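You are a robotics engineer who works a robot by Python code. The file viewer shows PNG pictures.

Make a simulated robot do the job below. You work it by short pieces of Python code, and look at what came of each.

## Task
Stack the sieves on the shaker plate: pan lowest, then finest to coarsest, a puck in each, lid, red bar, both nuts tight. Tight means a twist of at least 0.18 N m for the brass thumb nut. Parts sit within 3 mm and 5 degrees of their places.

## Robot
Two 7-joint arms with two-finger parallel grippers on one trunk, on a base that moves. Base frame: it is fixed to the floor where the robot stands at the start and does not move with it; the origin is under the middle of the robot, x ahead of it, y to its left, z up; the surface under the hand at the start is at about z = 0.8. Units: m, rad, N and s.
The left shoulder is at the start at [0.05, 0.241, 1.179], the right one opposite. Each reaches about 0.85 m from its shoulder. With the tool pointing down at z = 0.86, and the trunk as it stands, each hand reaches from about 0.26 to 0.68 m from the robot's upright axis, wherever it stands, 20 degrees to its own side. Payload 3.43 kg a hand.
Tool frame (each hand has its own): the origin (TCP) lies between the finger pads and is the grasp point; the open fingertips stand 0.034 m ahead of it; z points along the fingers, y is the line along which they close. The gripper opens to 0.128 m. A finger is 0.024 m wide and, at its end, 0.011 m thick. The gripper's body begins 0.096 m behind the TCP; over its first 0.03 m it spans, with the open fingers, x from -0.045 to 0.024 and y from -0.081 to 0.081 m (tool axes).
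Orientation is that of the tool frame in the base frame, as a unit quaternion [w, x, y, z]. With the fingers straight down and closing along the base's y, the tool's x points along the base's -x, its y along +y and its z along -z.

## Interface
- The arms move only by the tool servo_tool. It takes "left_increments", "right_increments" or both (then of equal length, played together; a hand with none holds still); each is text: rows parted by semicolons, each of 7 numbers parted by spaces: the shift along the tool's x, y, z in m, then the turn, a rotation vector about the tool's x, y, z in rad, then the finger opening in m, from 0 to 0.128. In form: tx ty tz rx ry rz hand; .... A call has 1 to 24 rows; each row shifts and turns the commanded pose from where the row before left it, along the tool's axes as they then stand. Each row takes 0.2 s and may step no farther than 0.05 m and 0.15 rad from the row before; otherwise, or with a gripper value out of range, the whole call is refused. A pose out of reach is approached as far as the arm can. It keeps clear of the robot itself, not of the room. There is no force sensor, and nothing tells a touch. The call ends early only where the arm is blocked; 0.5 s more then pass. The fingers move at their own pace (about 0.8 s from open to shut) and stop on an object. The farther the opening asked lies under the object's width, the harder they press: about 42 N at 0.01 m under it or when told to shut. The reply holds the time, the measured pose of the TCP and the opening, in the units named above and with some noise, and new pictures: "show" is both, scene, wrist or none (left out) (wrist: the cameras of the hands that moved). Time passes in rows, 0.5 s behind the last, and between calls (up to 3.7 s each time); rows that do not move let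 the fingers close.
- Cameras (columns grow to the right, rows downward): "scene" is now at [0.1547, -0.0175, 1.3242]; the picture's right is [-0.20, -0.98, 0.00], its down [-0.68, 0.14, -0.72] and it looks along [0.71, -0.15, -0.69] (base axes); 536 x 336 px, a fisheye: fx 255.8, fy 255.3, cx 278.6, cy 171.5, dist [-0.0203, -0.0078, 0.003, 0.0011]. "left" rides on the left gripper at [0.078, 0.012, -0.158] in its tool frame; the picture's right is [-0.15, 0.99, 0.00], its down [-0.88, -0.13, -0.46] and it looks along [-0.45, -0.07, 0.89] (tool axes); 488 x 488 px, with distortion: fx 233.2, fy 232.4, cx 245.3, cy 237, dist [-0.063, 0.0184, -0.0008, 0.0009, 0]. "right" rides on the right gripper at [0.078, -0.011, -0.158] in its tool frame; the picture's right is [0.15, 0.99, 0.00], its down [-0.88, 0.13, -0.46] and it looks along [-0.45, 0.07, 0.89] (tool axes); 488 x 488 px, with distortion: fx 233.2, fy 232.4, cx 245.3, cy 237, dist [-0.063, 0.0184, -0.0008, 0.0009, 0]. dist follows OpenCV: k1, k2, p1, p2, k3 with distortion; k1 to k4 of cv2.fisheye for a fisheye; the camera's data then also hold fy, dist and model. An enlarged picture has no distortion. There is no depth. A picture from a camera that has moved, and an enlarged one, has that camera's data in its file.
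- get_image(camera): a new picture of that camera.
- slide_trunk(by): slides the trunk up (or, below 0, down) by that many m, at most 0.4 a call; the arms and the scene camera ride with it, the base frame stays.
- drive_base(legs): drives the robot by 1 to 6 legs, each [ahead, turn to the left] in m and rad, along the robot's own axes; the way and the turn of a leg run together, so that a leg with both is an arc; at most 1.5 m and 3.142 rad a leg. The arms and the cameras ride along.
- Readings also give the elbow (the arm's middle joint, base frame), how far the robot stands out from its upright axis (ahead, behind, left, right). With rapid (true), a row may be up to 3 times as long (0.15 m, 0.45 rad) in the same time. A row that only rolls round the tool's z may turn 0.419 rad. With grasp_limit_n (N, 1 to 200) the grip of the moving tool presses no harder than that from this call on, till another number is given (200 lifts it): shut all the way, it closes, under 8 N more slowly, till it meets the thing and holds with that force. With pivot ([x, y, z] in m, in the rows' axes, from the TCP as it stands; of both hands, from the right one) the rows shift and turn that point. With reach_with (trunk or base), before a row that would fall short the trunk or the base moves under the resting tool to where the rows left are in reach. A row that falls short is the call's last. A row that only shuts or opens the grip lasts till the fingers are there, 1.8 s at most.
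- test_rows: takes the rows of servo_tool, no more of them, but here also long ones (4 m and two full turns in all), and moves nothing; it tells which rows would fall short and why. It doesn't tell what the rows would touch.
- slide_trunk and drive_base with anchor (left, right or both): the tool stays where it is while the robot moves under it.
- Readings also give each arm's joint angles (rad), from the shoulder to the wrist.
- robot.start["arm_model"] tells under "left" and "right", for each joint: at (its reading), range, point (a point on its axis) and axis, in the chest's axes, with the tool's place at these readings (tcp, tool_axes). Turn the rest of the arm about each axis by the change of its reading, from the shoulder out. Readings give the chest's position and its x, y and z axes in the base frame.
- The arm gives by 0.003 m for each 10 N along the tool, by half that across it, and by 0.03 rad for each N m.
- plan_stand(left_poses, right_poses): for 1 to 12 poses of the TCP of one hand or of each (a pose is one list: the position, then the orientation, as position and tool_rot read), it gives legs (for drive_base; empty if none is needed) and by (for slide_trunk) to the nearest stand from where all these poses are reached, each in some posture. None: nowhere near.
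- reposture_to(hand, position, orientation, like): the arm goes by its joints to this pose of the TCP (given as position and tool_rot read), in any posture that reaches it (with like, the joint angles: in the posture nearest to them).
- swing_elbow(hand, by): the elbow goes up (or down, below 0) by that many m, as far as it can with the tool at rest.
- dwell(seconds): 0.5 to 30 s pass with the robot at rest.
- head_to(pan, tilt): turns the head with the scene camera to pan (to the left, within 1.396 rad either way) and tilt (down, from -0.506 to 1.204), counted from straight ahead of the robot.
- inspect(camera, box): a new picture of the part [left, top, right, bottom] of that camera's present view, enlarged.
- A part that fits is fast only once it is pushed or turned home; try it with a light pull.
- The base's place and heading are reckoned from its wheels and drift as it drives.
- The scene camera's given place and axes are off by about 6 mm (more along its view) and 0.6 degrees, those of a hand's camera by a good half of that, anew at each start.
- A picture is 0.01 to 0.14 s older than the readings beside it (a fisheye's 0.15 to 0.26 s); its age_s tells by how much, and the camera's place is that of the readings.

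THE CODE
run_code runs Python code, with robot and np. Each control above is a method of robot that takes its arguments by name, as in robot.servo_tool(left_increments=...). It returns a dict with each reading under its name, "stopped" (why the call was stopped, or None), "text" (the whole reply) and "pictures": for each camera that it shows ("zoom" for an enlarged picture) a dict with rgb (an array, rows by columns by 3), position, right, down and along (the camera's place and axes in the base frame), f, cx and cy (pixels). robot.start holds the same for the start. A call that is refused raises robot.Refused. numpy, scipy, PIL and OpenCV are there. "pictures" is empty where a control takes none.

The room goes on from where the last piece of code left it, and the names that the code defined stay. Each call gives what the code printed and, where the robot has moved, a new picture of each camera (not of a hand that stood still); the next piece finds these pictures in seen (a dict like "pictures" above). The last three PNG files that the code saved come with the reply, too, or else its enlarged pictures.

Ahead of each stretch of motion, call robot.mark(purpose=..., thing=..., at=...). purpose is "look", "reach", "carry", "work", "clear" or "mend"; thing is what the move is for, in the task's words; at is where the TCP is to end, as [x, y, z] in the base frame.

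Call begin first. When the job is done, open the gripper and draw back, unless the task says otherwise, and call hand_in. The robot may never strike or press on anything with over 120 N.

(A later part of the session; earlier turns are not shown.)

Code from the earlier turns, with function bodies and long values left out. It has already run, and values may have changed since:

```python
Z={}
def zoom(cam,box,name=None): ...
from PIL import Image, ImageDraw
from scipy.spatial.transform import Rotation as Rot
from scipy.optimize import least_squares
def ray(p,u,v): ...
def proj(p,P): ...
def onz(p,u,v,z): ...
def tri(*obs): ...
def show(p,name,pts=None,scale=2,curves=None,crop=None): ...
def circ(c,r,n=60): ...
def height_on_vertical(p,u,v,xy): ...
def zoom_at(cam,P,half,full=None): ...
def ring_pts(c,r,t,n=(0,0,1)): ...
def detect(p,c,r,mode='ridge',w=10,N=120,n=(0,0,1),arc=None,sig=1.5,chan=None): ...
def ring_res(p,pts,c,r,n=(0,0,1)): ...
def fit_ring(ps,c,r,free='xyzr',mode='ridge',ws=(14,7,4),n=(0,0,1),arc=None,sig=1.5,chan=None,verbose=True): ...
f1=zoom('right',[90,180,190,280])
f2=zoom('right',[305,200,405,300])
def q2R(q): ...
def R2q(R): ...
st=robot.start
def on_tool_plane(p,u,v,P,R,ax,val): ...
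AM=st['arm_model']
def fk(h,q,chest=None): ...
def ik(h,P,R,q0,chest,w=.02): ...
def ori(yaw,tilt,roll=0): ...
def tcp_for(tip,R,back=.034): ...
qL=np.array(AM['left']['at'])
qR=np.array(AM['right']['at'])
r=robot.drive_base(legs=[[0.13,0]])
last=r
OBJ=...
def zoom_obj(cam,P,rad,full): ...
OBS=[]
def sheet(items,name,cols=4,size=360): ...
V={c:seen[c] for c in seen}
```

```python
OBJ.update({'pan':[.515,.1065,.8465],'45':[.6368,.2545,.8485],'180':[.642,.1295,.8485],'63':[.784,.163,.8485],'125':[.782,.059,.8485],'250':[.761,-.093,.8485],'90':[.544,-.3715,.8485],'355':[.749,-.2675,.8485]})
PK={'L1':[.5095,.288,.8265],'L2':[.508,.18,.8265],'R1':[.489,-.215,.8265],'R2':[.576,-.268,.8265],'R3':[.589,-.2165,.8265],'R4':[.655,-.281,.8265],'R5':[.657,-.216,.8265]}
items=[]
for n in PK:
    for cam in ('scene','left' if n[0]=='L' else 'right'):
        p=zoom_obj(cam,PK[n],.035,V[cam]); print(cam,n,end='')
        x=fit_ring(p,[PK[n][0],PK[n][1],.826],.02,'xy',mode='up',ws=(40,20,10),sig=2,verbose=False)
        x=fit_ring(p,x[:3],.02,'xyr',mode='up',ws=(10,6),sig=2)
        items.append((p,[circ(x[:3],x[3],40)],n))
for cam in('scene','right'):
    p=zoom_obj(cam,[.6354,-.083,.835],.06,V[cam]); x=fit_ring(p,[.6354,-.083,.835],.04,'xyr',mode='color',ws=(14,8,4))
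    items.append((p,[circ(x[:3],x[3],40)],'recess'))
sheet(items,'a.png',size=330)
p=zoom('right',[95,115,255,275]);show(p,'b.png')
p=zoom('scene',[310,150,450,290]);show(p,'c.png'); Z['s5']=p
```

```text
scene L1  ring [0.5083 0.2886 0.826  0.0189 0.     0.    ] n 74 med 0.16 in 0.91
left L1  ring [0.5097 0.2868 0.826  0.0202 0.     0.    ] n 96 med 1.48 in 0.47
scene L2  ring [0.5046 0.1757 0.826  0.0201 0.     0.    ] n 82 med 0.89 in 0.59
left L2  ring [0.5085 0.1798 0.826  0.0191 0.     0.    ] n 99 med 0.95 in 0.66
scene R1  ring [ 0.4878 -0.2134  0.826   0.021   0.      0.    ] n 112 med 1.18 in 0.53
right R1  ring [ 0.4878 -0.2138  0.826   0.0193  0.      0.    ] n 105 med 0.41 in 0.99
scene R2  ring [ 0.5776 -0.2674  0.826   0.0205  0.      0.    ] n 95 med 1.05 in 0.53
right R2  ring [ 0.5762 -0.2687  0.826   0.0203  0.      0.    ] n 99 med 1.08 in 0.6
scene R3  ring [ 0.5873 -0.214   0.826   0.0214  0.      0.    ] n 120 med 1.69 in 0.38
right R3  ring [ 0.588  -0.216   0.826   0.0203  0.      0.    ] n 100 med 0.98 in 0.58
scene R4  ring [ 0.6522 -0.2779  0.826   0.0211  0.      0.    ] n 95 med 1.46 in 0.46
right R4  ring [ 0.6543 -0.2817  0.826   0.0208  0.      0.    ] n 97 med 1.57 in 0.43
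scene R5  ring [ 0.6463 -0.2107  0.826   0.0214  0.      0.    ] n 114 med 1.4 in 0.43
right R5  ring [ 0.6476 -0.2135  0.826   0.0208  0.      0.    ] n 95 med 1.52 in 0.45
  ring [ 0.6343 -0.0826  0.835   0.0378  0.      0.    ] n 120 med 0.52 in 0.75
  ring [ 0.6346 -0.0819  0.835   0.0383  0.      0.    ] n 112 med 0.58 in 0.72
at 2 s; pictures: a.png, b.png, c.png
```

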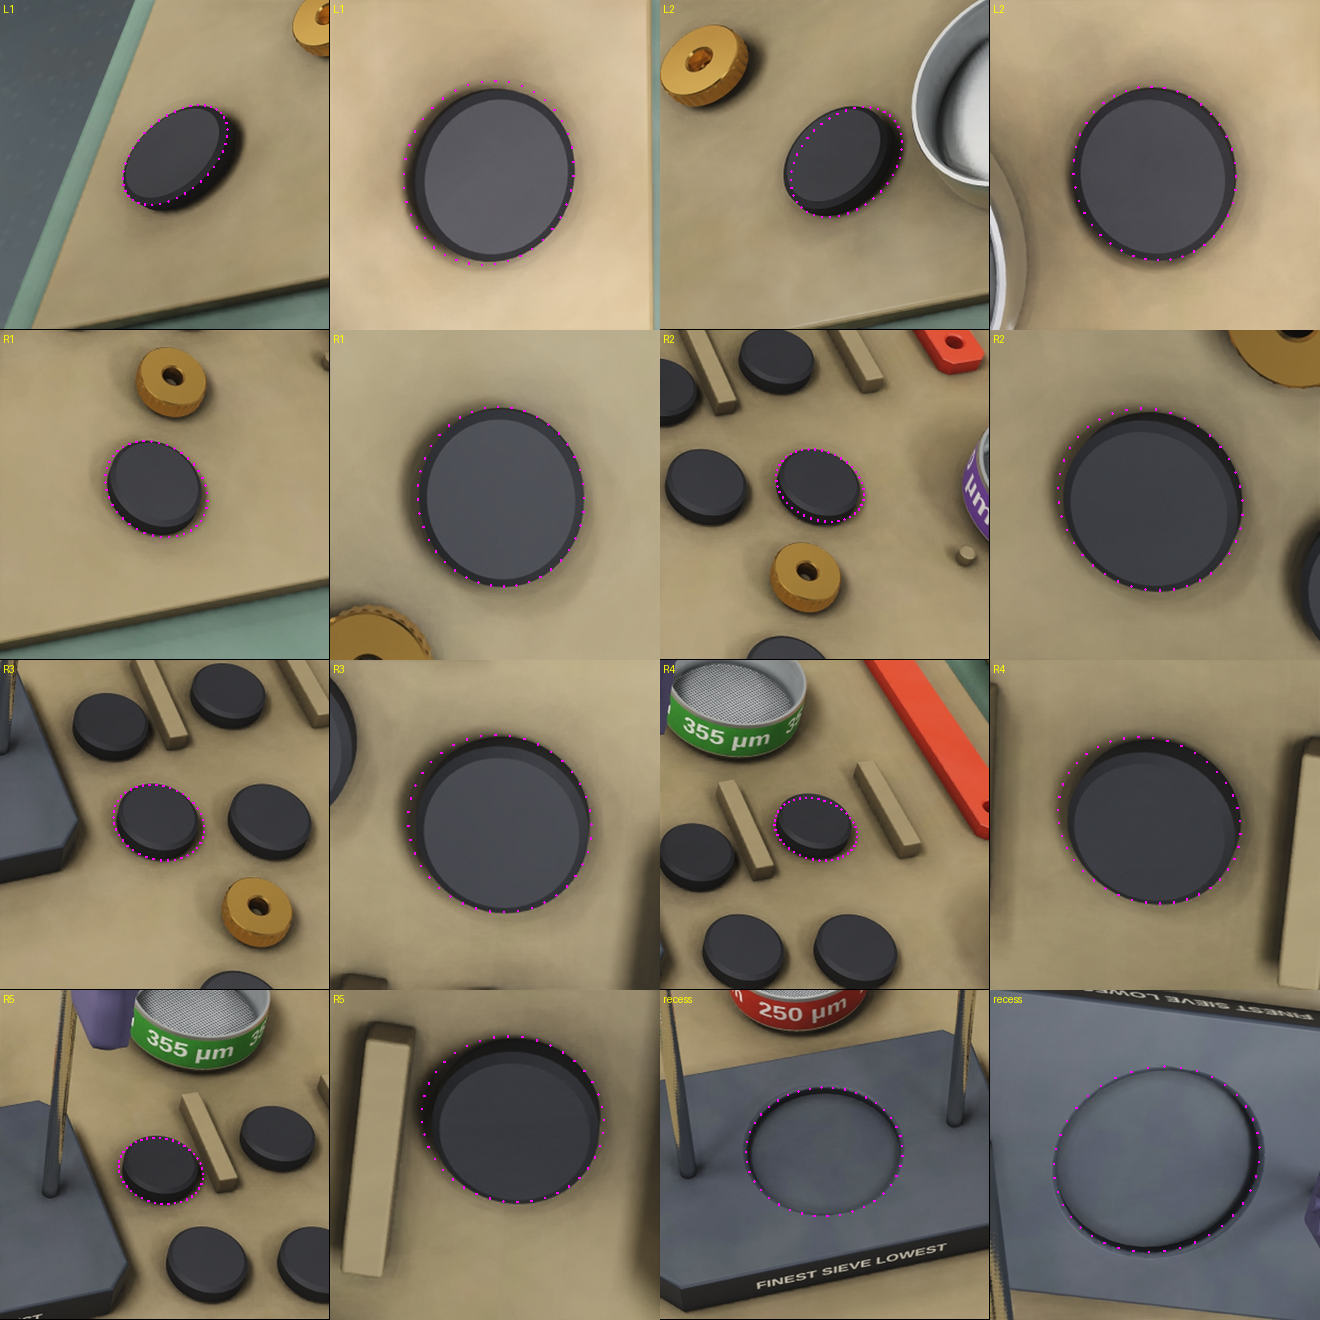

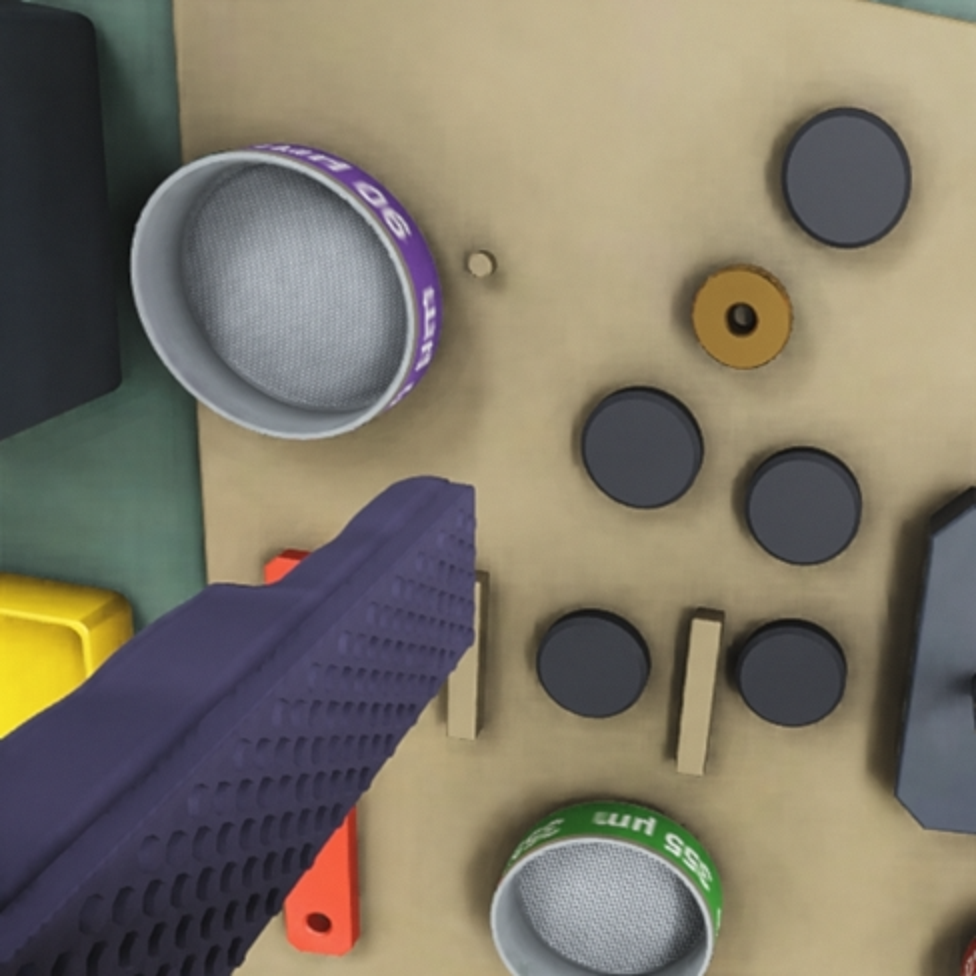

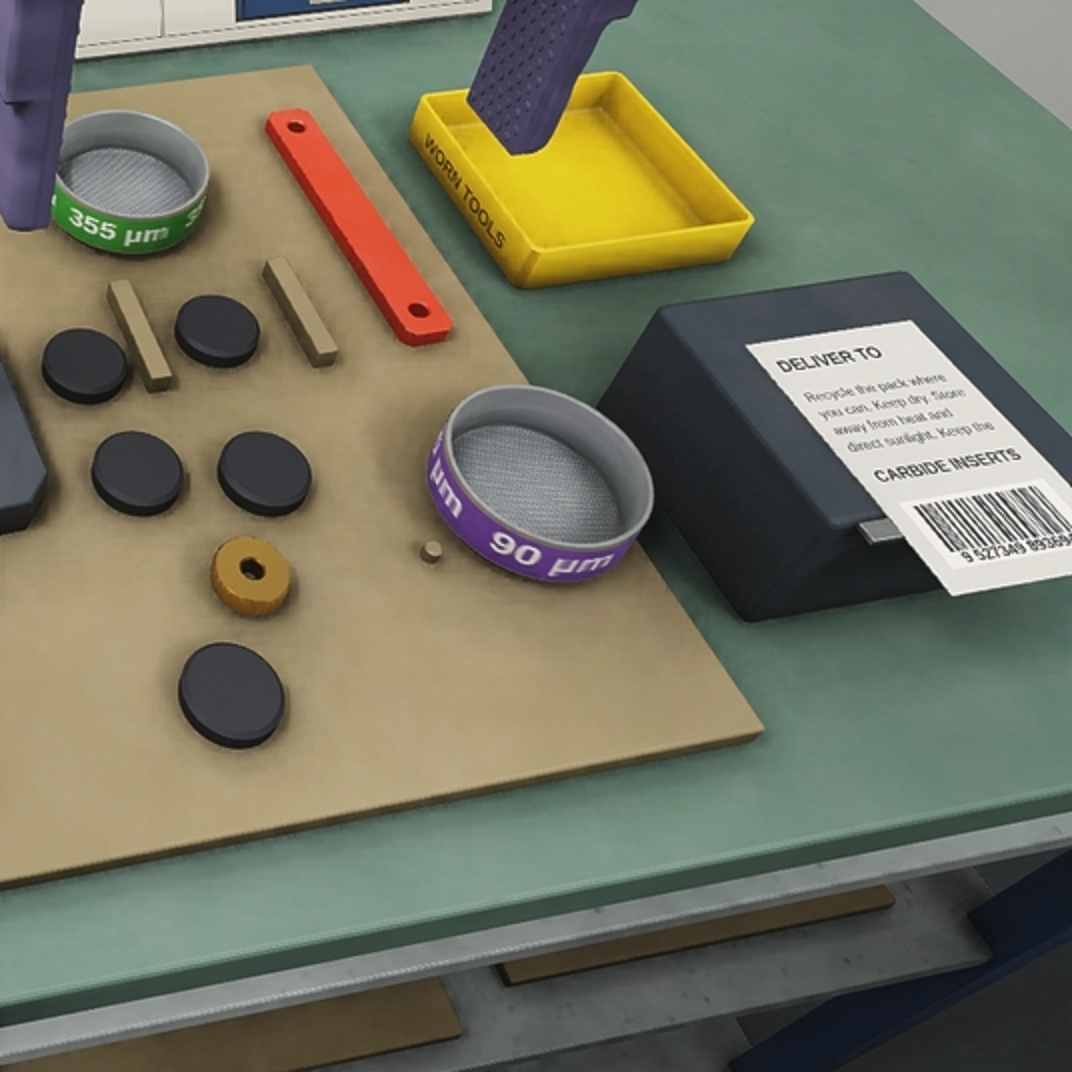

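```python
from scipy.spatial.transform import Slerp
PK.update({'L1':[.5095,.2875,.8265],'L2':[.5085,.18,.8265],'R1':[.488,-.214,.8265],'R2':[.577,-.269,.8265],'R3':[.589,-.217,.8265],'R4':[.655,-.282,.8265],'R5':[.649,-.215,.8265]})
STK=np.array([.6347,-.0823]); RODS=[np.array([.6350,-.0160]),np.array([.6375,-.1490])]
# nominal camera mount, from the readings
def camR(p): return np.stack([p['right'],p['down'],p['along']],1)
def orth(M): u,s,vt=np.linalg.svd(M); return u@vt
MOUNT={'left':[],'right':[]}
def log_mount(r,pics):
    for h in MOUNT:
        if h in pics:
            R=q2R(r[h+'_tool_rot']);MOUNT[h].append((R.T@(pics[h]['position']-np.array(r[h+'_position'])),R.T@camR(pics[h])))
log_mount(st,st['pictures']);log_mount(last,V)
def mount(h):
    # both mounts are mirror images: pool them
    F=np.diag([1,-1,1.]);G=np.diag([-1,1,1.]);o='left' if h=='right' else 'right'
    t=np.mean([m[0] for m in MOUNT[h]]+[F@m[0] for m in MOUNT[o]],0)
    R=orth(np.mean([m[1] for m in MOUNT[h]]+[F@m[1]@G for m in MOUNT[o]],0))
    return t,R
def tool_from_pic(h,p):
    t,Rm=mount(h);R=orth(camR(p))@Rm.T
    return np.array(p['position'])-R@t,R
print(mount('left'))
CMD={}
for h in('left','right'):
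    P,R=tool_from_pic(h,V[h]);CMD[h]=[P,R,.128];print(h,P.round(4),R.round(3))
def plan(h,wps,v=.035,w=.13,n=None,blend=.3,start=None):
    """wps: list of (P,R,width); smooth path with rounded corners, eased in and out"""
    pts=[tuple(start or CMD[h])]+[tuple(x) for x in wps]
    Ps=np.array([p[0] for p in pts],float);Rs=Rot.from_matrix([p[1] for p in pts]);Ws=np.array([p[2] for p in pts],float)
    L=np.array([max(np.linalg.norm(Ps[i+1]-Ps[i])/v,(Rs[i].inv()*Rs[i+1]).magnitude()/w,.2) for i in range(len(pts)-1)])
    S=np.concatenate([[0],np.cumsum(L)]);sl=Slerp(S,Rs)
    N=n or int(np.ceil(S[-1]+1.2))
    vel=np.ones(N)
    if N>=3: vel[0]=.55;vel[-1]=.4
    if N>=6: vel[-2]=.8
    s=np.cumsum(vel)/vel.sum()*S[-1];s[-1]=S[-1]
    out=[]
    for k,x in enumerate(s):
        hw=min(blend*3,x,S[-1]-x); xs=np.clip(x+np.linspace(-hw,hw,9),0,S[-1])
        P=np.array([np.interp(xs,S,Ps[:,j]).mean() for j in range(3)])
        out.append((P,sl(xs).mean().as_matrix(),float(np.interp(x,S,Ws))))
    return out
def rows_of(h,path,start=None):
    P,R,_=start or CMD[h];rows=[]
    for p,r,wd in path:
        t=R.T@(p-P);rv=Rot.from_matrix(R.T@r).as_rotvec()
        rows.append(' '.join('%.6f'%a for a in[*t,*rv])+' %.4f'%wd);P,R=p,r
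    return rows
def hand_pts(h,P,R,wd):
    S=[]
    for sg in(-1,1):
        for z in np.arange(.028,-.097,-.012):
            t=.0115 if z>-.013 else .018
            for x in(-.006,.006): S.append([x,sg*(wd/2+t-.006),z,.007])
    for y in np.linspace(-.073,.073,9):
        for x in(-.035,-.01,.014): S.append([x,y,-.106,.012])
        for x in(-.03,0,.02): S.append([x,y*.85,-.135,.016])
    for z in(-.16,-.19): S.append([0,0,z,.042])
    sy=.0115 if h=='left' else -.0115
    S+= [[.084,sy,-.168,.036],[.05,sy,-.17,.02],[0,0,-.236,.072]]
    S=np.array(S);return S[:,:3]@R.T+P,S[:,3]
def arm_pts(h,path,q0,chest):
    out=[];q=np.array(q0,float)
    for P,R,wd in path:
        q,e,er=ik(h,P,R,q,chest,w=.03);J=fk(h,q,chest)[2]
        c,r=hand_pts(h,P,R,wd)
        fa=np.linspace(J[5],J[3],8)[1:]
        out.append((np.vstack([c,fa]),np.concatenate([r,np.full(7,.058)]),q.copy(),e))
    return out
STACK_TOP=.835
def clear(c,r):
    res={}
    for i,rod in enumerate(RODS):
        d=np.sqrt(((c[:,:2]-rod)**2).sum(1)+np.maximum(0,c[:,2]-1.09)**2)-r-.004;j=d.argmin();res['rod%d'%i]=(d[j],j)
    d=np.sqrt(np.maximum(0,np.linalg.norm(c[:,:2]-STK,axis=1)-.04)**2+np.maximum(0,c[:,2]-STACK_TOP)**2)-r;d[:44]=9;j=d.argmin();res['stack']=(d[j],j)
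    return res
def check(paths,test=True):
    chest=np.array(last['chest position']);N=max(len(p) for p in paths.values());A={}
    for h in('left','right'):
        pa=paths.get(h) or [tuple(CMD[h])]
        A[h]=arm_pts(h,pa,last[h+'_joint angles'],chest);A[h]+=[A[h][-1]]*(N-len(A[h]))
        if h in paths:
            cl=[clear(a[0],a[1]) for a in A[h]]
            print(h,len(pa),'rows',{k:min((round(float(c[k][0]),3),i,int(c[k][1])) for i,c in enumerate(cl)) for k in cl[0]},'q',A[h][-1][2].round(2),'ikerr',round(max(a[3] for a in A[h]),4))
    dm=[(np.linalg.norm(a[0][:,None]-b[0][None],axis=2)-a[1][:,None]-b[1][None]).min() for a,b in zip(A['left'],A['right'])]
    print('hand-hand',round(min(dm),3),int(np.argmin(dm)))
    if test:
        kw={h+'_increments':';'.join(x[:24]) for h,x in pad(paths).items()}
        print(robot.test_rows(**kw)['text'])
def pad(paths):
    N=max(len(p) for p in paths.values())
    return {h:rows_of(h,list(p)+[p[-1]]*(N-len(p))) for h,p in paths.items()}
def go(paths,**kw):
    global last
    rows=pad(paths);N=len(next(iter(rows.values())))
    for a in range(0,N,24):
        last=robot.servo_tool(**{h+'_increments':';'.join(x[a:a+24]) for h,x in rows.items()},**kw)
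        for h,p in paths.items(): CMD[h]=list(p[min(a+24,len(p))-1])
        if last['stopped']: print('STOPPED',last['text']);break
    report(paths)
    return last
def report(hs):
    pics={h:robot.get_image(camera=h)['pictures'][h] for h in hs}
    log_mount(last,pics)
    for h in hs:
        P,R=tool_from_pic(h,pics[h]);V[h]=pics[h]
        print(h,'t',last['time_s'],'P',P.round(4),'err mm',((P-CMD[h][0])*1e3).round(1),'rot deg',np.degrees(Rot.from_matrix(R@CMD[h][1].T).as_rotvec()).round(2),'w',last[h+'_width'],'q',np.round(last[h+'_joint angles'],2))
    print('chest',last['chest position'],last['robot x, y, heading'])
def G(xy,ztip,yaw,tilt=20,fwd=.003):
    R=ori(yaw,tilt,180);f=np.array([np.cos(np.radians(yaw)),np.sin(np.radians(yaw)),0])
    return np.array([xy[0],xy[1],ztip])+f*fwd-R[:,2]*.034,R
UP=np.array([0,0,1.])
Pl,Rl=G(OBJ['pan'],.832,-30);Pr,Rr=G(PK['R1'],.825,0)
midL=ori(-15,10,0)@Rot.from_euler('z',90,degrees=True).as_matrix()
pl=plan('left',[((CMD['left'][0]+Pl+UP*.07)/2,midL,.115),(Pl+UP*.07,Rl,.10)],w=.149,n=None)
midR=ori(0,10,90)
pr=plan('right',[((CMD['right'][0]+Pr+UP*.07)/2+[-.01,-.02,0],midR,.09),(Pr+UP*.07,Rr,.055)],n=len(pl))
print(len(pl),midL[:,0].round(2),midR[:,0].round(2))
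print(max(np.linalg.norm([float(a) for a in r.split()[3:6]]) for r in rows_of('left',pl)))
```

```text
(array([ 0.07794615,  0.01100988, -0.15758586]), array([[-0.1462088 , -0.88025363, -0.45141614],
       [ 0.98925286, -0.12948742, -0.06791007],
       [ 0.00132537, -0.45649376,  0.88972563]]))
left [0.5496 0.2237 1.1004] [[-1.    -0.003 -0.003]
 [-0.003  1.     0.   ]
 [ 0.003  0.    -1.   ]]
right [ 0.5273 -0.1876  1.1007] [[-1.    -0.001  0.001]
 [-0.001  1.    -0.001]
 [-0.001 -0.001 -1.   ]]
26 [ 0.26  0.97 -0.  ] [-0.  1. -0.]
0.14840339021060134
at 2 s; pictures: none, as the robot has not moved
```

```python
pl=plan('left',[((CMD['left'][0]+Pl+UP*.07)/2,midL,.115),(Pl+UP*.07,Rl,.10)],w=.17,n=23)
pr=plan('right',[((CMD['right'][0]+Pr+UP*.07)/2+[-.01,-.02,0],midR,.09),(Pr+UP*.07,Rr,.055)],n=23)
check({'left':pl,'right':pr})
```

```text
left 23 rows {'rod0': (0.119, 16, 23), 'rod1': (0.228, 22, 100), 'stack': (0.268, 21, 94)} q [ 1.59  0.8  -1.68  2.34  1.21 -1.32 -2.07] ikerr 0.0
right 23 rows {'rod0': (0.13, 1, 30), 'rod1': (0.068, 5, 30), 'stack': (0.234, 22, 46)} q [ 1.23  1.07 -1.34  2.49 -2.03  1.61  1.38] ikerr 0.0017
hand-hand 0.176 21
right hand would fall short: row 23 (row 23: joint 4 at its end (1 is at the shoulder); short by 0.004 m and 0.052 rad; the last pose is in reach with the trunk moved by 0.05 m; with reach_with the robot looks for a place from which the rows are in reach)
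at 2 s; pictures: scene
```

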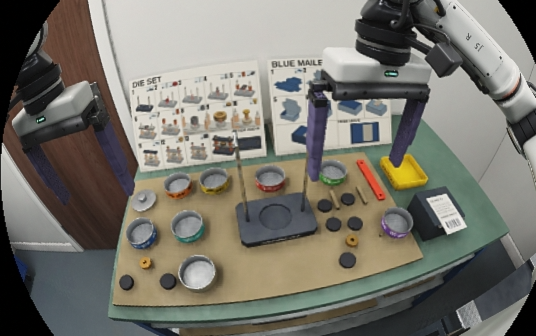

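```python
Pr,Rr=G(PK['R4'],.825,80)
pr=plan('right',[((CMD['right'][0]+Pr+UP*.08)/2+[-.02,-.035,0.0],ori(40,10,90),.09),(Pr+UP*.08,Rr,.055)],n=23)
check({'left':pl,'right':pr})
```

```text
left 23 rows {'rod0': (0.119, 16, 23), 'rod1': (0.228, 22, 100), 'stack': (0.268, 21, 94)} q [ 1.59  0.8  -1.68  2.34  1.21 -1.32 -2.07] ikerr 0.0
right 23 rows {'rod0': (0.132, 0, 30), 'rod1': (0.051, 5, 30), 'stack': (0.265, 22, 52)} q [ 1.29  0.97 -1.22  1.48 -1.46  1.46 -0.93] ikerr 0.0
hand-hand 0.241 1
every row is in reach
at 2 s; pictures: scene
```

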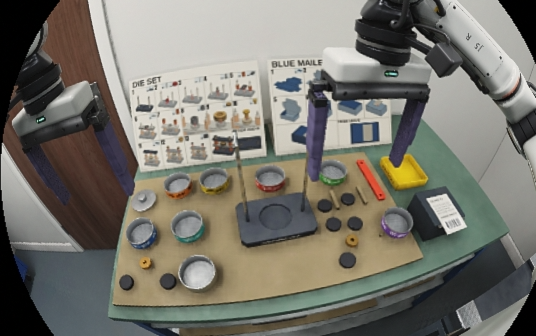

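```python
robot.mark(purpose='reach',thing='pan',at=list(map(float,pl[-1][0])))
go({'left':pl,'right':pr},rapid=True)
print(last['text'])
```

```text
left t 6.9 P [0.5093 0.1084 0.9343] err mm [ 1.8 -2.4  0.4] rot deg [-0.15 -0.29 -0.15] w 0.1048 q [ 1.56  0.8  -1.65  2.34  1.19 -1.33 -2.08]
right t 6.9 P [ 0.6528 -0.2892  0.9367] err mm [-0.7  1.3 -0.2] rot deg [ 0.   -0.05 -0.09] w 0.0591 q [ 1.43  1.   -1.42  1.48 -1.37  1.38 -0.94]
chest [0.1292, -0.0003, 1.1793] [0.1313, -0.0009, 0.005]
time_s: 6.9
left_position: [0.5083, 0.111, 0.9335]
left_tool_rot: [0.044, 0.951, -0.256, 0.17]
left_width: 0.1048
left_joint angles: [1.555, 0.799, -1.653, 2.337, 1.19, -1.332, -2.082]
left_elbow: [0.4076, 0.4496, 1.1761]
right_position: [0.6534, -0.289, 0.9374]
right_tool_rot: [-0.111, 0.755, 0.633, 0.133]
right_width: 0.0591
right_joint angles: [1.426, 0.995, -1.424, 1.482, -1.374, 1.375, -0.935]
right_elbow: [0.363, -0.493, 1.1535]
left joints allow a turn about the tool's z of: [1.047, -5.411]
right joints allow a turn about the tool's z of: [4.014, -1.92]
trunk travel left (down, up): [-0.35, 0.051]
robot x, y, heading: [0.1313, -0.0009, 0.005]
stands out: [0.586, 0.28, 0.51, 0.553]
chest position: [0.1292, -0.0003, 1.1793]
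chest axes: [[1.0, 0.0018, 0.0], [-0.0018, 1.0, 0.0], [0.0, 0.0, 1.0]]
head pan, tilt: [-0.204, 0.763]
at 7 s; pictures: scene, right, left
```

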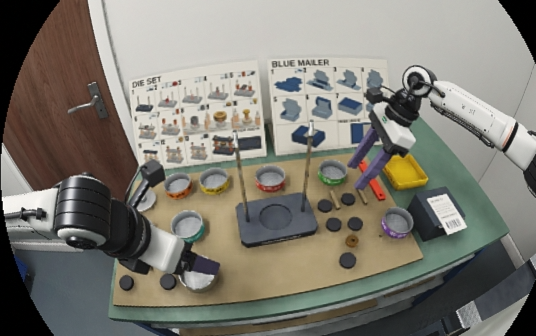

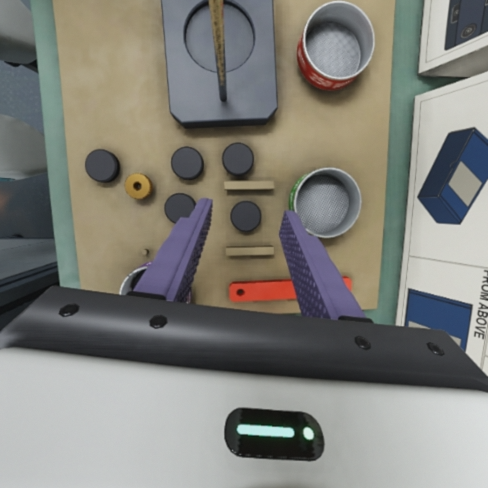

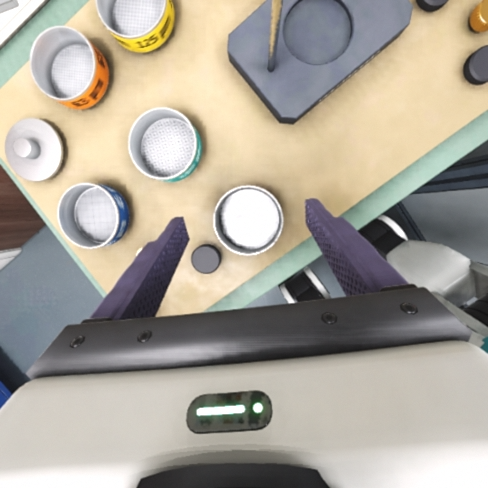

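```python
for h in MOUNT:
    for t,R in MOUNT[h]: print(h,t.round(4),np.degrees(Rot.from_matrix(R@mount(h)[1].T).as_rotvec()).round(2))
    print(seen[h]['position'],V[h]['position'],last[h+'_position'])
    ch=np.array(last['chest position']);P,R,_,_=fk(h,last[h+'_joint angles'],ch);print('fk',P.round(4),CMD[h][0].round(4))
V['scene']=seen['scene'];print(V['scene']['position'])
def observe(cam,names,view,out=None,ws=(30,16,8)):
    items=[]
    for n in names:
        p=zoom_obj(cam,OBJ[n],.055,V[cam]); print(cam,n,end='')
        x=fit_ring(p,OBJ[n],.0385,'xy',ws=ws,sig=2,verbose=False)
        x=fit_ring(p,x[:3],.0385,'xyr',ws=(8,4),sig=2)
        pts=detect(p,x[:3],x[3],'ridge',4,sig=2); pts=pts[abs(ring_res(p,pts,x[:3],x[3]))<1.2]
        OBS.append(dict(cam=cam,view=view,name=n,p=p,pts=pts))
        items.append((p,[circ(x[:3],x[3],40)],n))
    return items
it=observe('left',['pan','45','180','63'],2)+observe('right',['355','250'],2)+observe('scene',['355','90'],2)
sheet(it,'a.png')
```

```text
left [ 0.0783  0.0112 -0.1571] [0.12 0.02 0.03]
left [ 0.0776  0.012  -0.1576] [0.13 0.14 0.07]
left [ 0.0803  0.0126 -0.1577] [-0.18  0.11 -0.01]
[0.5197 0.0891 1.1092] [0.5197 0.0891 1.1092] [0.5083, 0.111, 0.9335]
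fk [0.5094 0.11   0.9332] [0.5075 0.1108 0.9339]
right [ 0.0774 -0.0101 -0.1577] [ 0.1  -0.1   0.03]
right [ 0.0785 -0.0107 -0.1579] [-0.01 -0.22  0.03]
right [ 0.0776 -0.012  -0.1571] [-0.02  0.07  0.03]
[ 0.6448 -0.2678  1.1115] [ 0.6448 -0.2678  1.1115] [0.6534, -0.289, 0.9374]
fk [ 0.6532 -0.2904  0.9374] [ 0.6535 -0.2905  0.9369]
[ 0.2835 -0.0174  1.3248]
left pan  ring [0.5155 0.1059 0.8465 0.0385 0.     0.    ] n 120 med 0.24 in 0.98
left 45  ring [0.6377 0.2533 0.8485 0.0383 0.     0.    ] n 120 med 0.25 in 0.97
left 180  ring [0.6424 0.1287 0.8485 0.0384 0.     0.    ] n 120 med 0.2 in 0.92
left 63  ring [0.7851 0.1621 0.8485 0.0383 0.     0.    ] n 117 med 0.42 in 0.7
right 355  ring [ 0.7536 -0.2671  0.8485  0.0391  0.      0.    ] n 111 med 0.4 in 0.91
right 250  ring [ 0.7675 -0.0909  0.8485  0.0393  0.      0.    ] n 120 med 0.36 in 0.9
scene 355  ring [ 0.7504 -0.2672  0.8485  0.0387  0.      0.    ] n 120 med 0.25 in 1.0
scene 90  ring [ 0.5456 -0.3715  0.8485  0.0388  0.      0.    ] n 120 med 0.23 in 0.92
at 7 s; pictures: a.png
```

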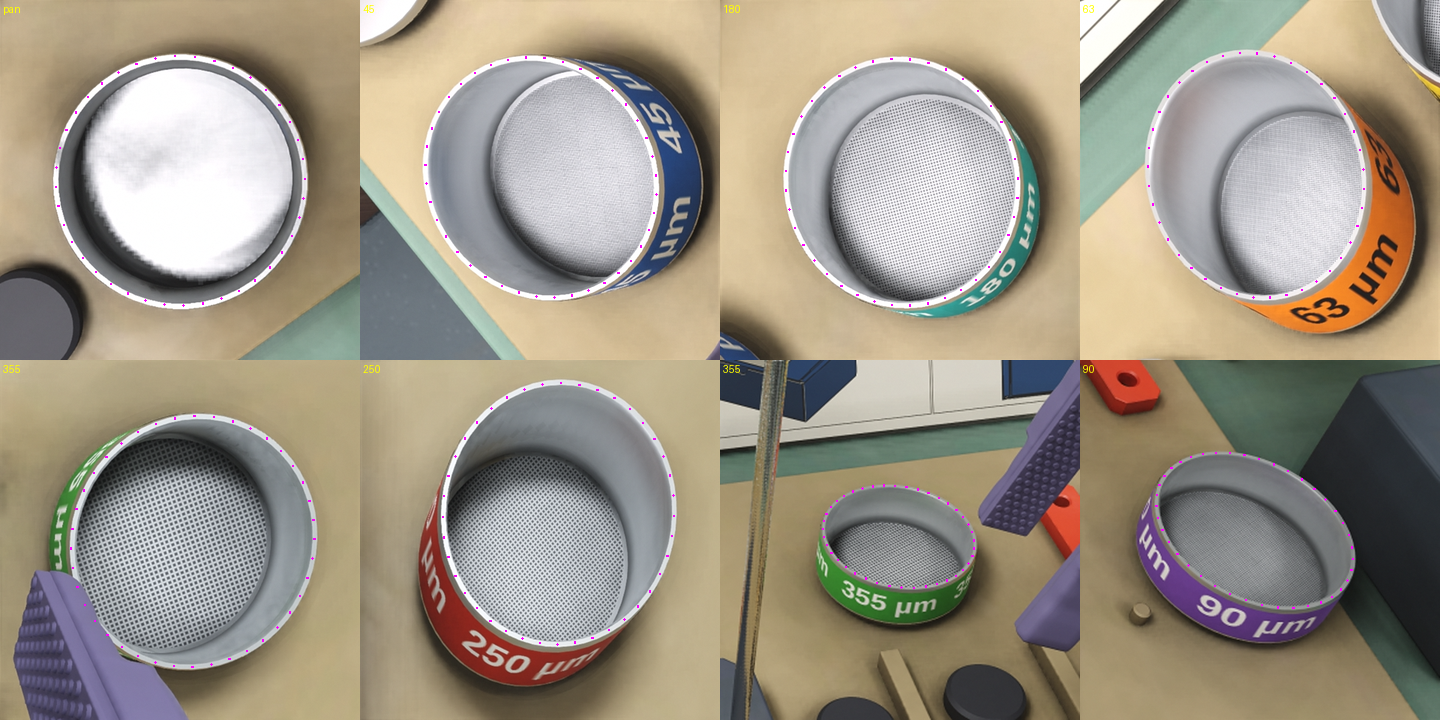

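```python
CAL={c:np.zeros(6) for c in('left','right','scene')}
def corr(p,d):
    R=orth(camR(p));q=dict(p);q['position']=np.array(p['position'])+R@d[:3]
    R2=R@Rot.from_rotvec(d[3:]).as_matrix();q['right'],q['down'],q['along']=R2.T
    return q
def plane_res(p,pts,c,r):
    # residual in px of the points against a level circle
    d=((pts[:,0:1]-p['cx'])/p['f'])*p['right']+((pts[:,1:2]-p['cy'])/p['f'])*p['down']+p['along']
    t=(c[2]-p['position'][2])/d[:,2];X=p['position']+d*t[:,None]
    return np.linalg.norm(X[:,:2]-c[:2],axis=1)-r
def bundle(verbose=True):
    global CAL,BA
    names=sorted({o['name'] for o in OBS});views=sorted({(o['cam'],o['view']) for o in OBS});cams=list(CAL)
    def zkey(n): return 's' if n in('45','63','90','125','180','250','355') else n
    zk=sorted({zkey(n) for n in names})
    x0=np.concatenate([*[CAL[c] for c in cams],*[OBJ[n][:2] for n in names],[[OBJ[n][2] for n in names if zkey(n)==k][0] for k in zk],[.0385],np.zeros(6*len(views))])
    a=18;b=a+2*len(names);c_=b+len(zk)
    def f(x):
        res=[]
        for o in OBS:
            if len(o['pts'])<10: continue
            i=cams.index(o['cam']);v=views.index((o['cam'],o['view']));j=names.index(o['name'])
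            p=corr(o['p'],x[6*i:6*i+6]+x[c_+1+6*v:c_+7+6*v])
            res.append(plane_res(p,o['pts'][::3],np.array([*x[a+2*j:a+2*j+2],x[b+zk.index(zkey(o['name']))]]),x[c_])/.0004)
        for i,cn in enumerate(cams): res.append(x[6*i:6*i+6]/(np.array([.004,.004,.006,.007,.007,.007])*(1 if cn=='scene' else .55)))
        res.append(x[c_+1:]/np.tile([.0004]*3+[.001]*3,len(views)))
        return np.concatenate(res)
    s=least_squares(f,x0,loss='soft_l1',x_scale=1e-3);x=s.x
    sd=np.sqrt(np.diag(np.linalg.inv(s.jac.T@s.jac)))
    for i,cn in enumerate(cams):
        CAL[cn]=x[6*i:6*i+6].copy()
        if verbose: print(cn,(x[6*i:6*i+3]*1e3).round(1),np.degrees(x[6*i+3:6*i+6]).round(2),'sd',(sd[6*i:6*i+3]*1e3).round(1),np.degrees(sd[6*i+3:6*i+6]).round(2))
    for j,n in enumerate(names):
        OBJ[n]=[*x[a+2*j:a+2*j+2],x[b+zk.index(zkey(n))]]
        if verbose: print(n,np.round(OBJ[n],4),(sd[a+2*j:a+2*j+2]*1e3).round(1),round(sd[b+zk.index(zkey(n))]*1e3,1))
    print('r',x[c_].round(5),'rms',np.sqrt(np.mean(s.fun**2)).round(2),'view dev',(abs(x[c_+1:].reshape(-1,6)[:,:3]).max()*1e3).round(2))
    BA=x[c_]
bundle()
```

```text
left [ 0.  -0.4 -3.9] [-0.23  0.02 -0.04] sd [0.4 0.8 2.6] [0.09 0.06 0.09]
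right [-2.9  0.4  2.3] [-0.14  0.29 -0.36] sd [0.5 0.8 2.6] [0.06 0.07 0.08]
scene [ 1.9 -2.2 -0.4] [ 0.   -0.05  0.16] sd [0.7 1.6 2.5] [0.06 0.08 0.07]
125 [0.7846 0.0577 0.8504] [0.5 0.5] 2.3
180 [0.6434 0.1288 0.8504] [0.5 0.4] 2.3
250 [ 0.7626 -0.0942  0.8504] [0.5 0.5] 2.3
355 [ 0.7503 -0.268   0.8504] [0.6 0.6] 2.3
45 [0.6385 0.2545 0.8504] [0.6 0.5] 2.3
63 [0.787  0.1624 0.8504] [0.6 0.5] 2.3
90 [ 0.5458 -0.3717  0.8504] [0.7 0.7] 2.3
pan [0.5153 0.1058 0.8502] [0.6 0.3] 2.3
r 0.03861 rms 0.39 view dev 0.6
at 7 s; pictures: none, as the robot has not moved
```

```python
def tipzoom(h,sg,wd):
    P,R=tool_from_pic(h,V[h]); return zoom_obj(h,P+R@np.array([0,sg*wd/2,.030]),.024,V[h])
def tipcurves(h,wd,p):
    P,R=tool_from_pic(h,p);cs=[]
    for sg in(-1,1):
        a=np.array([[.012,sg*wd/2,-.0],[.012,sg*wd/2,.034],[-.012,sg*wd/2,.034],[-.012,sg*wd/2,0]])
        cs.append(np.vstack([np.linspace(a[i],a[i+1],7) for i in range(3)])@R.T+P)
    return cs
T={}
it=[]
for h in('left','right'):
    for sg in(-1,1):
        p=tipzoom(h,sg,last[h+'_width']);T[h,sg]=p
        it.append((corr(p,CAL[h]),tipcurves(h,last[h+'_width'],p),h+str(sg)))
sheet(it,'a.png',cols=2,size=732)
```

```text
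at 7 s; pictures: a.png
```

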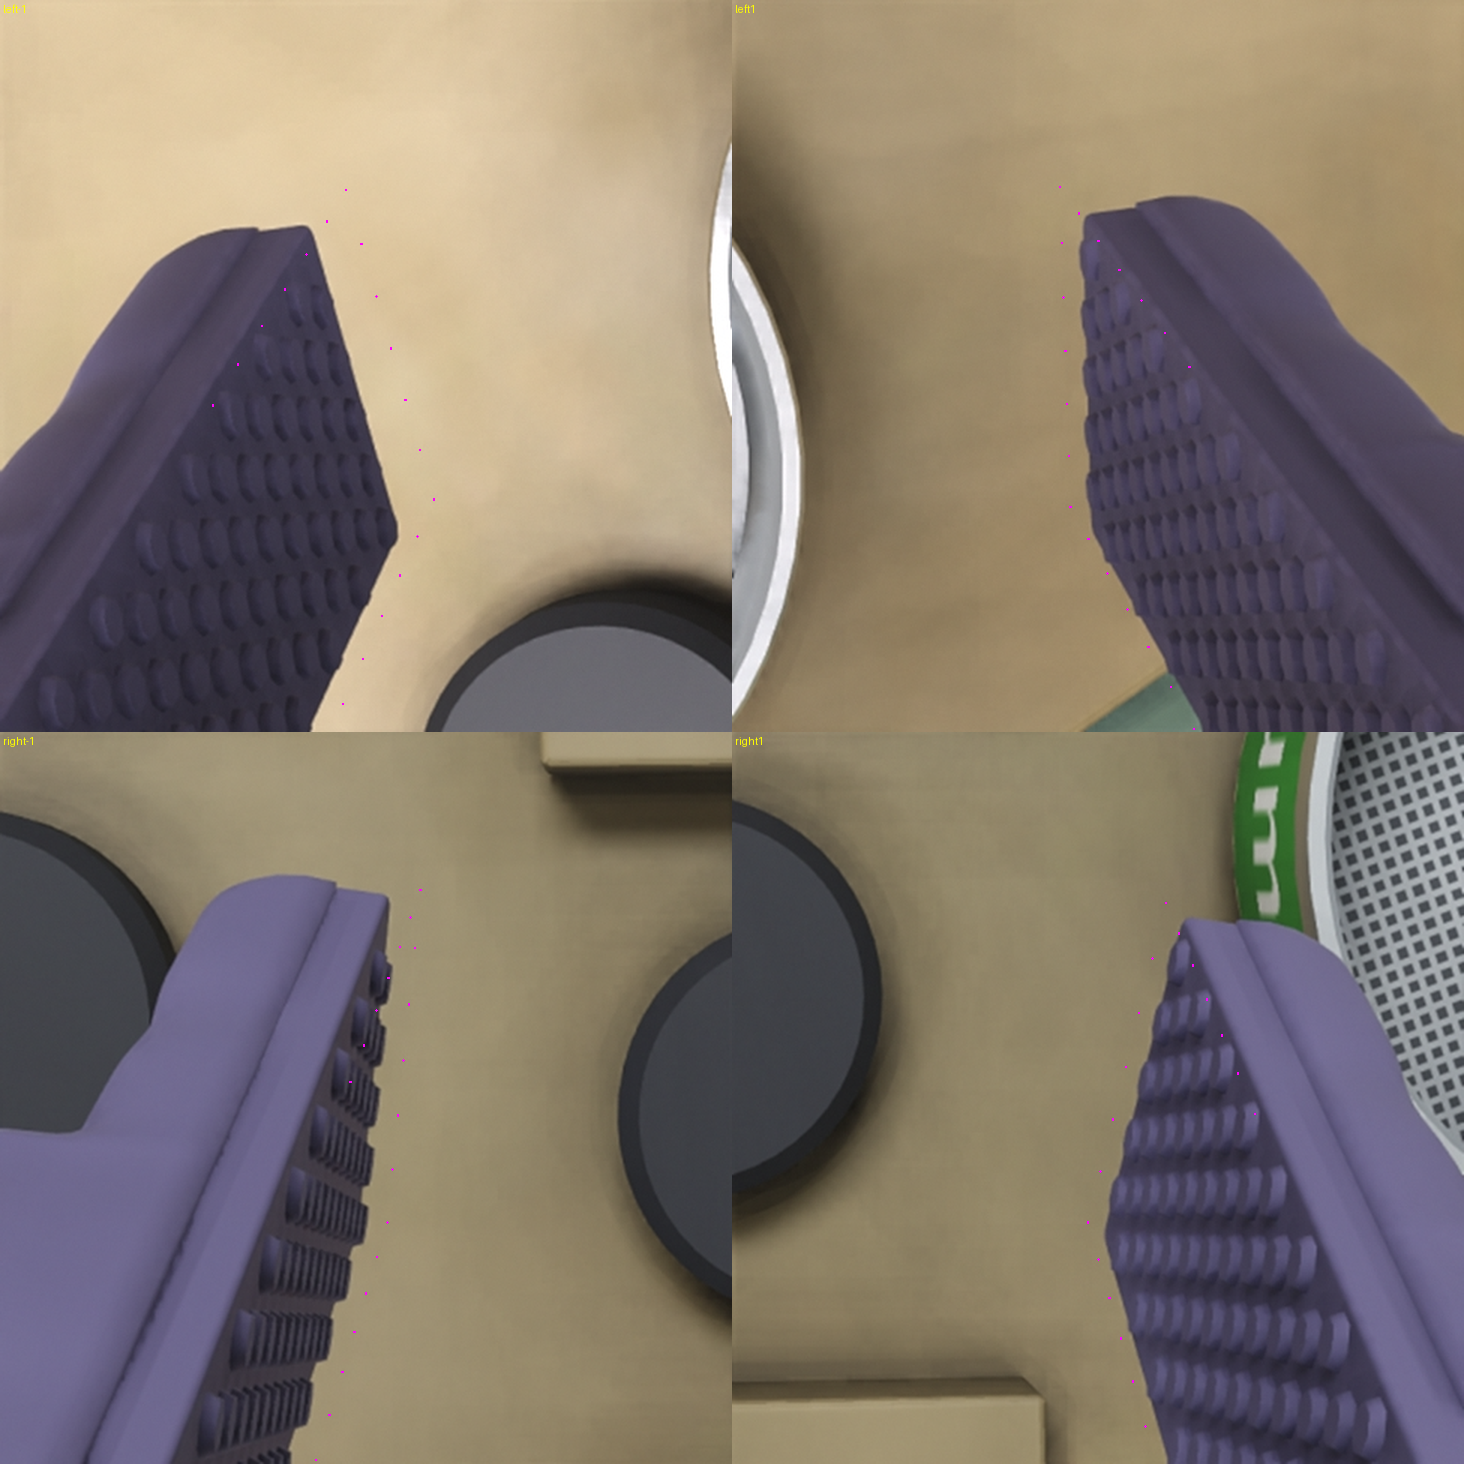

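```python
TIPS=[]
def addtip(h,p,wd,sg,sx,u,v,s): TIPS.append((h,p,wd,sg,sx,(u+.5)/s-.5,(v+.5)/s-.5))
wl,wr=last['left_width'],last['right_width']
addtip('left',T['left',-1],wl,-1,1,311,225,1.5);addtip('left',T['left',-1],wl,-1,-1,400,536,1.5)
addtip('left',T['left',1],wl,1,1,352,213,1.5);addtip('left',T['left',1],wl,1,-1,360,530,1.5)
addtip('right',T['right',-1],wr,-1,1,390,163,1.5)
addtip('right',T['right',1],wr,1,1,453,185,1.5);addtip('right',T['right',1],wr,1,-1,372,505,1.5)
addtip('right',f1,.1279,-1,1,790,141,2);addtip('right',f1,.1279,-1,-1,791,388,2)
addtip('right',f2,.1279,1,1,182,164,2);addtip('right',f2,.1279,1,-1,106,386,2)
def bundle(verbose=True):
    global CAL,BA
    names=sorted({o['name'] for o in OBS});views=sorted({(o['cam'],o['view']) for o in OBS});cams=list(CAL)
    def zkey(n): return 's' if n in('45','63','90','125','180','250','355') else n
    zk=sorted({zkey(n) for n in names})
    x0=np.concatenate([*[CAL[c] for c in cams],*[OBJ[n][:2] for n in names],[[OBJ[n][2] for n in names if zkey(n)==k][0] for k in zk],[.0385],np.zeros(6*len(views)),[.012,.001,.0335,0]])
    a=18;b=a+2*len(names);c_=b+len(zk)
    TP=[tool_from_pic(t[0],t[1]) for t in TIPS]
    def f(x):
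        res=[]
        for o in OBS:
            if len(o['pts'])<10: continue
            i=cams.index(o['cam']);v=views.index((o['cam'],o['view']));j=names.index(o['name'])
            p=corr(o['p'],x[6*i:6*i+6]+x[c_+1+6*v:c_+7+6*v])
            res.append(plane_res(p,o['pts'][::3],np.array([*x[a+2*j:a+2*j+2],x[b+zk.index(zkey(o['name']))]]),x[c_])/.0004)
        for i,cn in enumerate(cams): res.append(x[6*i:6*i+6]/(np.array([.004,.004,.006,.007,.007,.007])*(1 if cn=='scene' else .55)))
        res.append(x[c_+1:-4]/np.tile([.0004]*3+[.001]*3,len(views)))
        hw,e,zt,x0_=x[-4:]
        for (h,p,wd,sg,sx,u,v),(P,R) in zip(TIPS,TP):
            i=cams.index(h);q=proj(corr(p,x[6*i:6*i+6]),P+R@np.array([sx*hw+x0_,sg*(wd/2+e),zt]))[0]
            res.append((q-[u,v])/p['f']*.2/.0002)
        res.append([(hw-.012)/.0005,(e-.001)/.001,(zt-.0335)/.0007,x0_/.0003])
        return np.concatenate(res)
    s=least_squares(f,x0,loss='soft_l1',x_scale=1e-3);x=s.x
    sd=np.sqrt(np.diag(np.linalg.inv(s.jac.T@s.jac)))
    for i,cn in enumerate(cams):
        CAL[cn]=x[6*i:6*i+6].copy()
        if verbose: print(cn,(x[6*i:6*i+3]*1e3).round(1),np.degrees(x[6*i+3:6*i+6]).round(2),'sd',(sd[6*i:6*i+3]*1e3).round(1),np.degrees(sd[6*i+3:6*i+6]).round(2))
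    for j,n in enumerate(names):
        OBJ[n]=[*x[a+2*j:a+2*j+2],x[b+zk.index(zkey(n))]]
        if verbose: print(n,np.round(OBJ[n],4),(sd[a+2*j:a+2*j+2]*1e3).round(1),round(sd[b+zk.index(zkey(n))]*1e3,1))
    print('r',x[c_].round(5),'rms',np.sqrt(np.mean(s.fun**2)).round(2),'view dev',(abs(x[c_+1:-4].reshape(-1,6)[:,:3]).max()*1e3).round(2),'finger',x[-4:].round(4))
    print('tip res',s.fun[-4-2*len(TIPS):].round(1))
    BA=x[c_]
bundle()
def cz(cam,P,rad): return corr(zoom_obj(cam,P,rad,V[cam]),CAL[cam])
pa=cz('left',[.635,-.082,.837],.06);pb=cz('right',[.635,-.082,.837],.06);pc=cz('scene',[.635,-.082,.837],.06)
show(pa,'a.png');show(pb,'b.png');show(pc,'c.png')
```

```text
left [ 0.3 -2.2  0.5] [-0.19  0.06 -0.05] sd [0.2 0.5 1.2] [0.08 0.06 0.07]
right [-2.6 -0.3  7.5] [-0.14  0.32 -0.41] sd [0.3 0.5 1.2] [0.06 0.07 0.06]
scene [1.7 0.5 3.7] [-0.   -0.07  0.13] sd [0.7 0.9 1.3] [0.06 0.07 0.07]
125 [0.7852 0.0579 0.8458] [0.6 0.4] 1.2
180 [0.644  0.1288 0.8458] [0.5 0.4] 1.2
250 [ 0.7633 -0.094   0.8458] [0.5 0.4] 1.2
355 [ 0.7511 -0.2675  0.8458] [0.5 0.5] 1.2
45 [0.6391 0.2544 0.8458] [0.6 0.5] 1.2
63 [0.7875 0.1625 0.8458] [0.6 0.5] 1.2
90 [ 0.5469 -0.3714  0.8458] [0.5 0.6] 1.2
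pan [0.5161 0.1058 0.8456] [0.5 0.4] 1.2
r 0.03858 rms 0.41 view dev 0.67 finger [ 0.0117  0.0007  0.033  -0.    ]
tip res [-0.1 -0.3 -0.2 -1.5  0.4  0.1  0.8  0.4  0.1  0.2  0.1 -0.2  0.6 -0.3
  1.   0.6 -0.5  0.4 -0.7 -0.9 -0.5  0.5 -0.6 -0.3 -0.7 -0. ]
at 7 s; pictures: a.png, b.png, c.png
```

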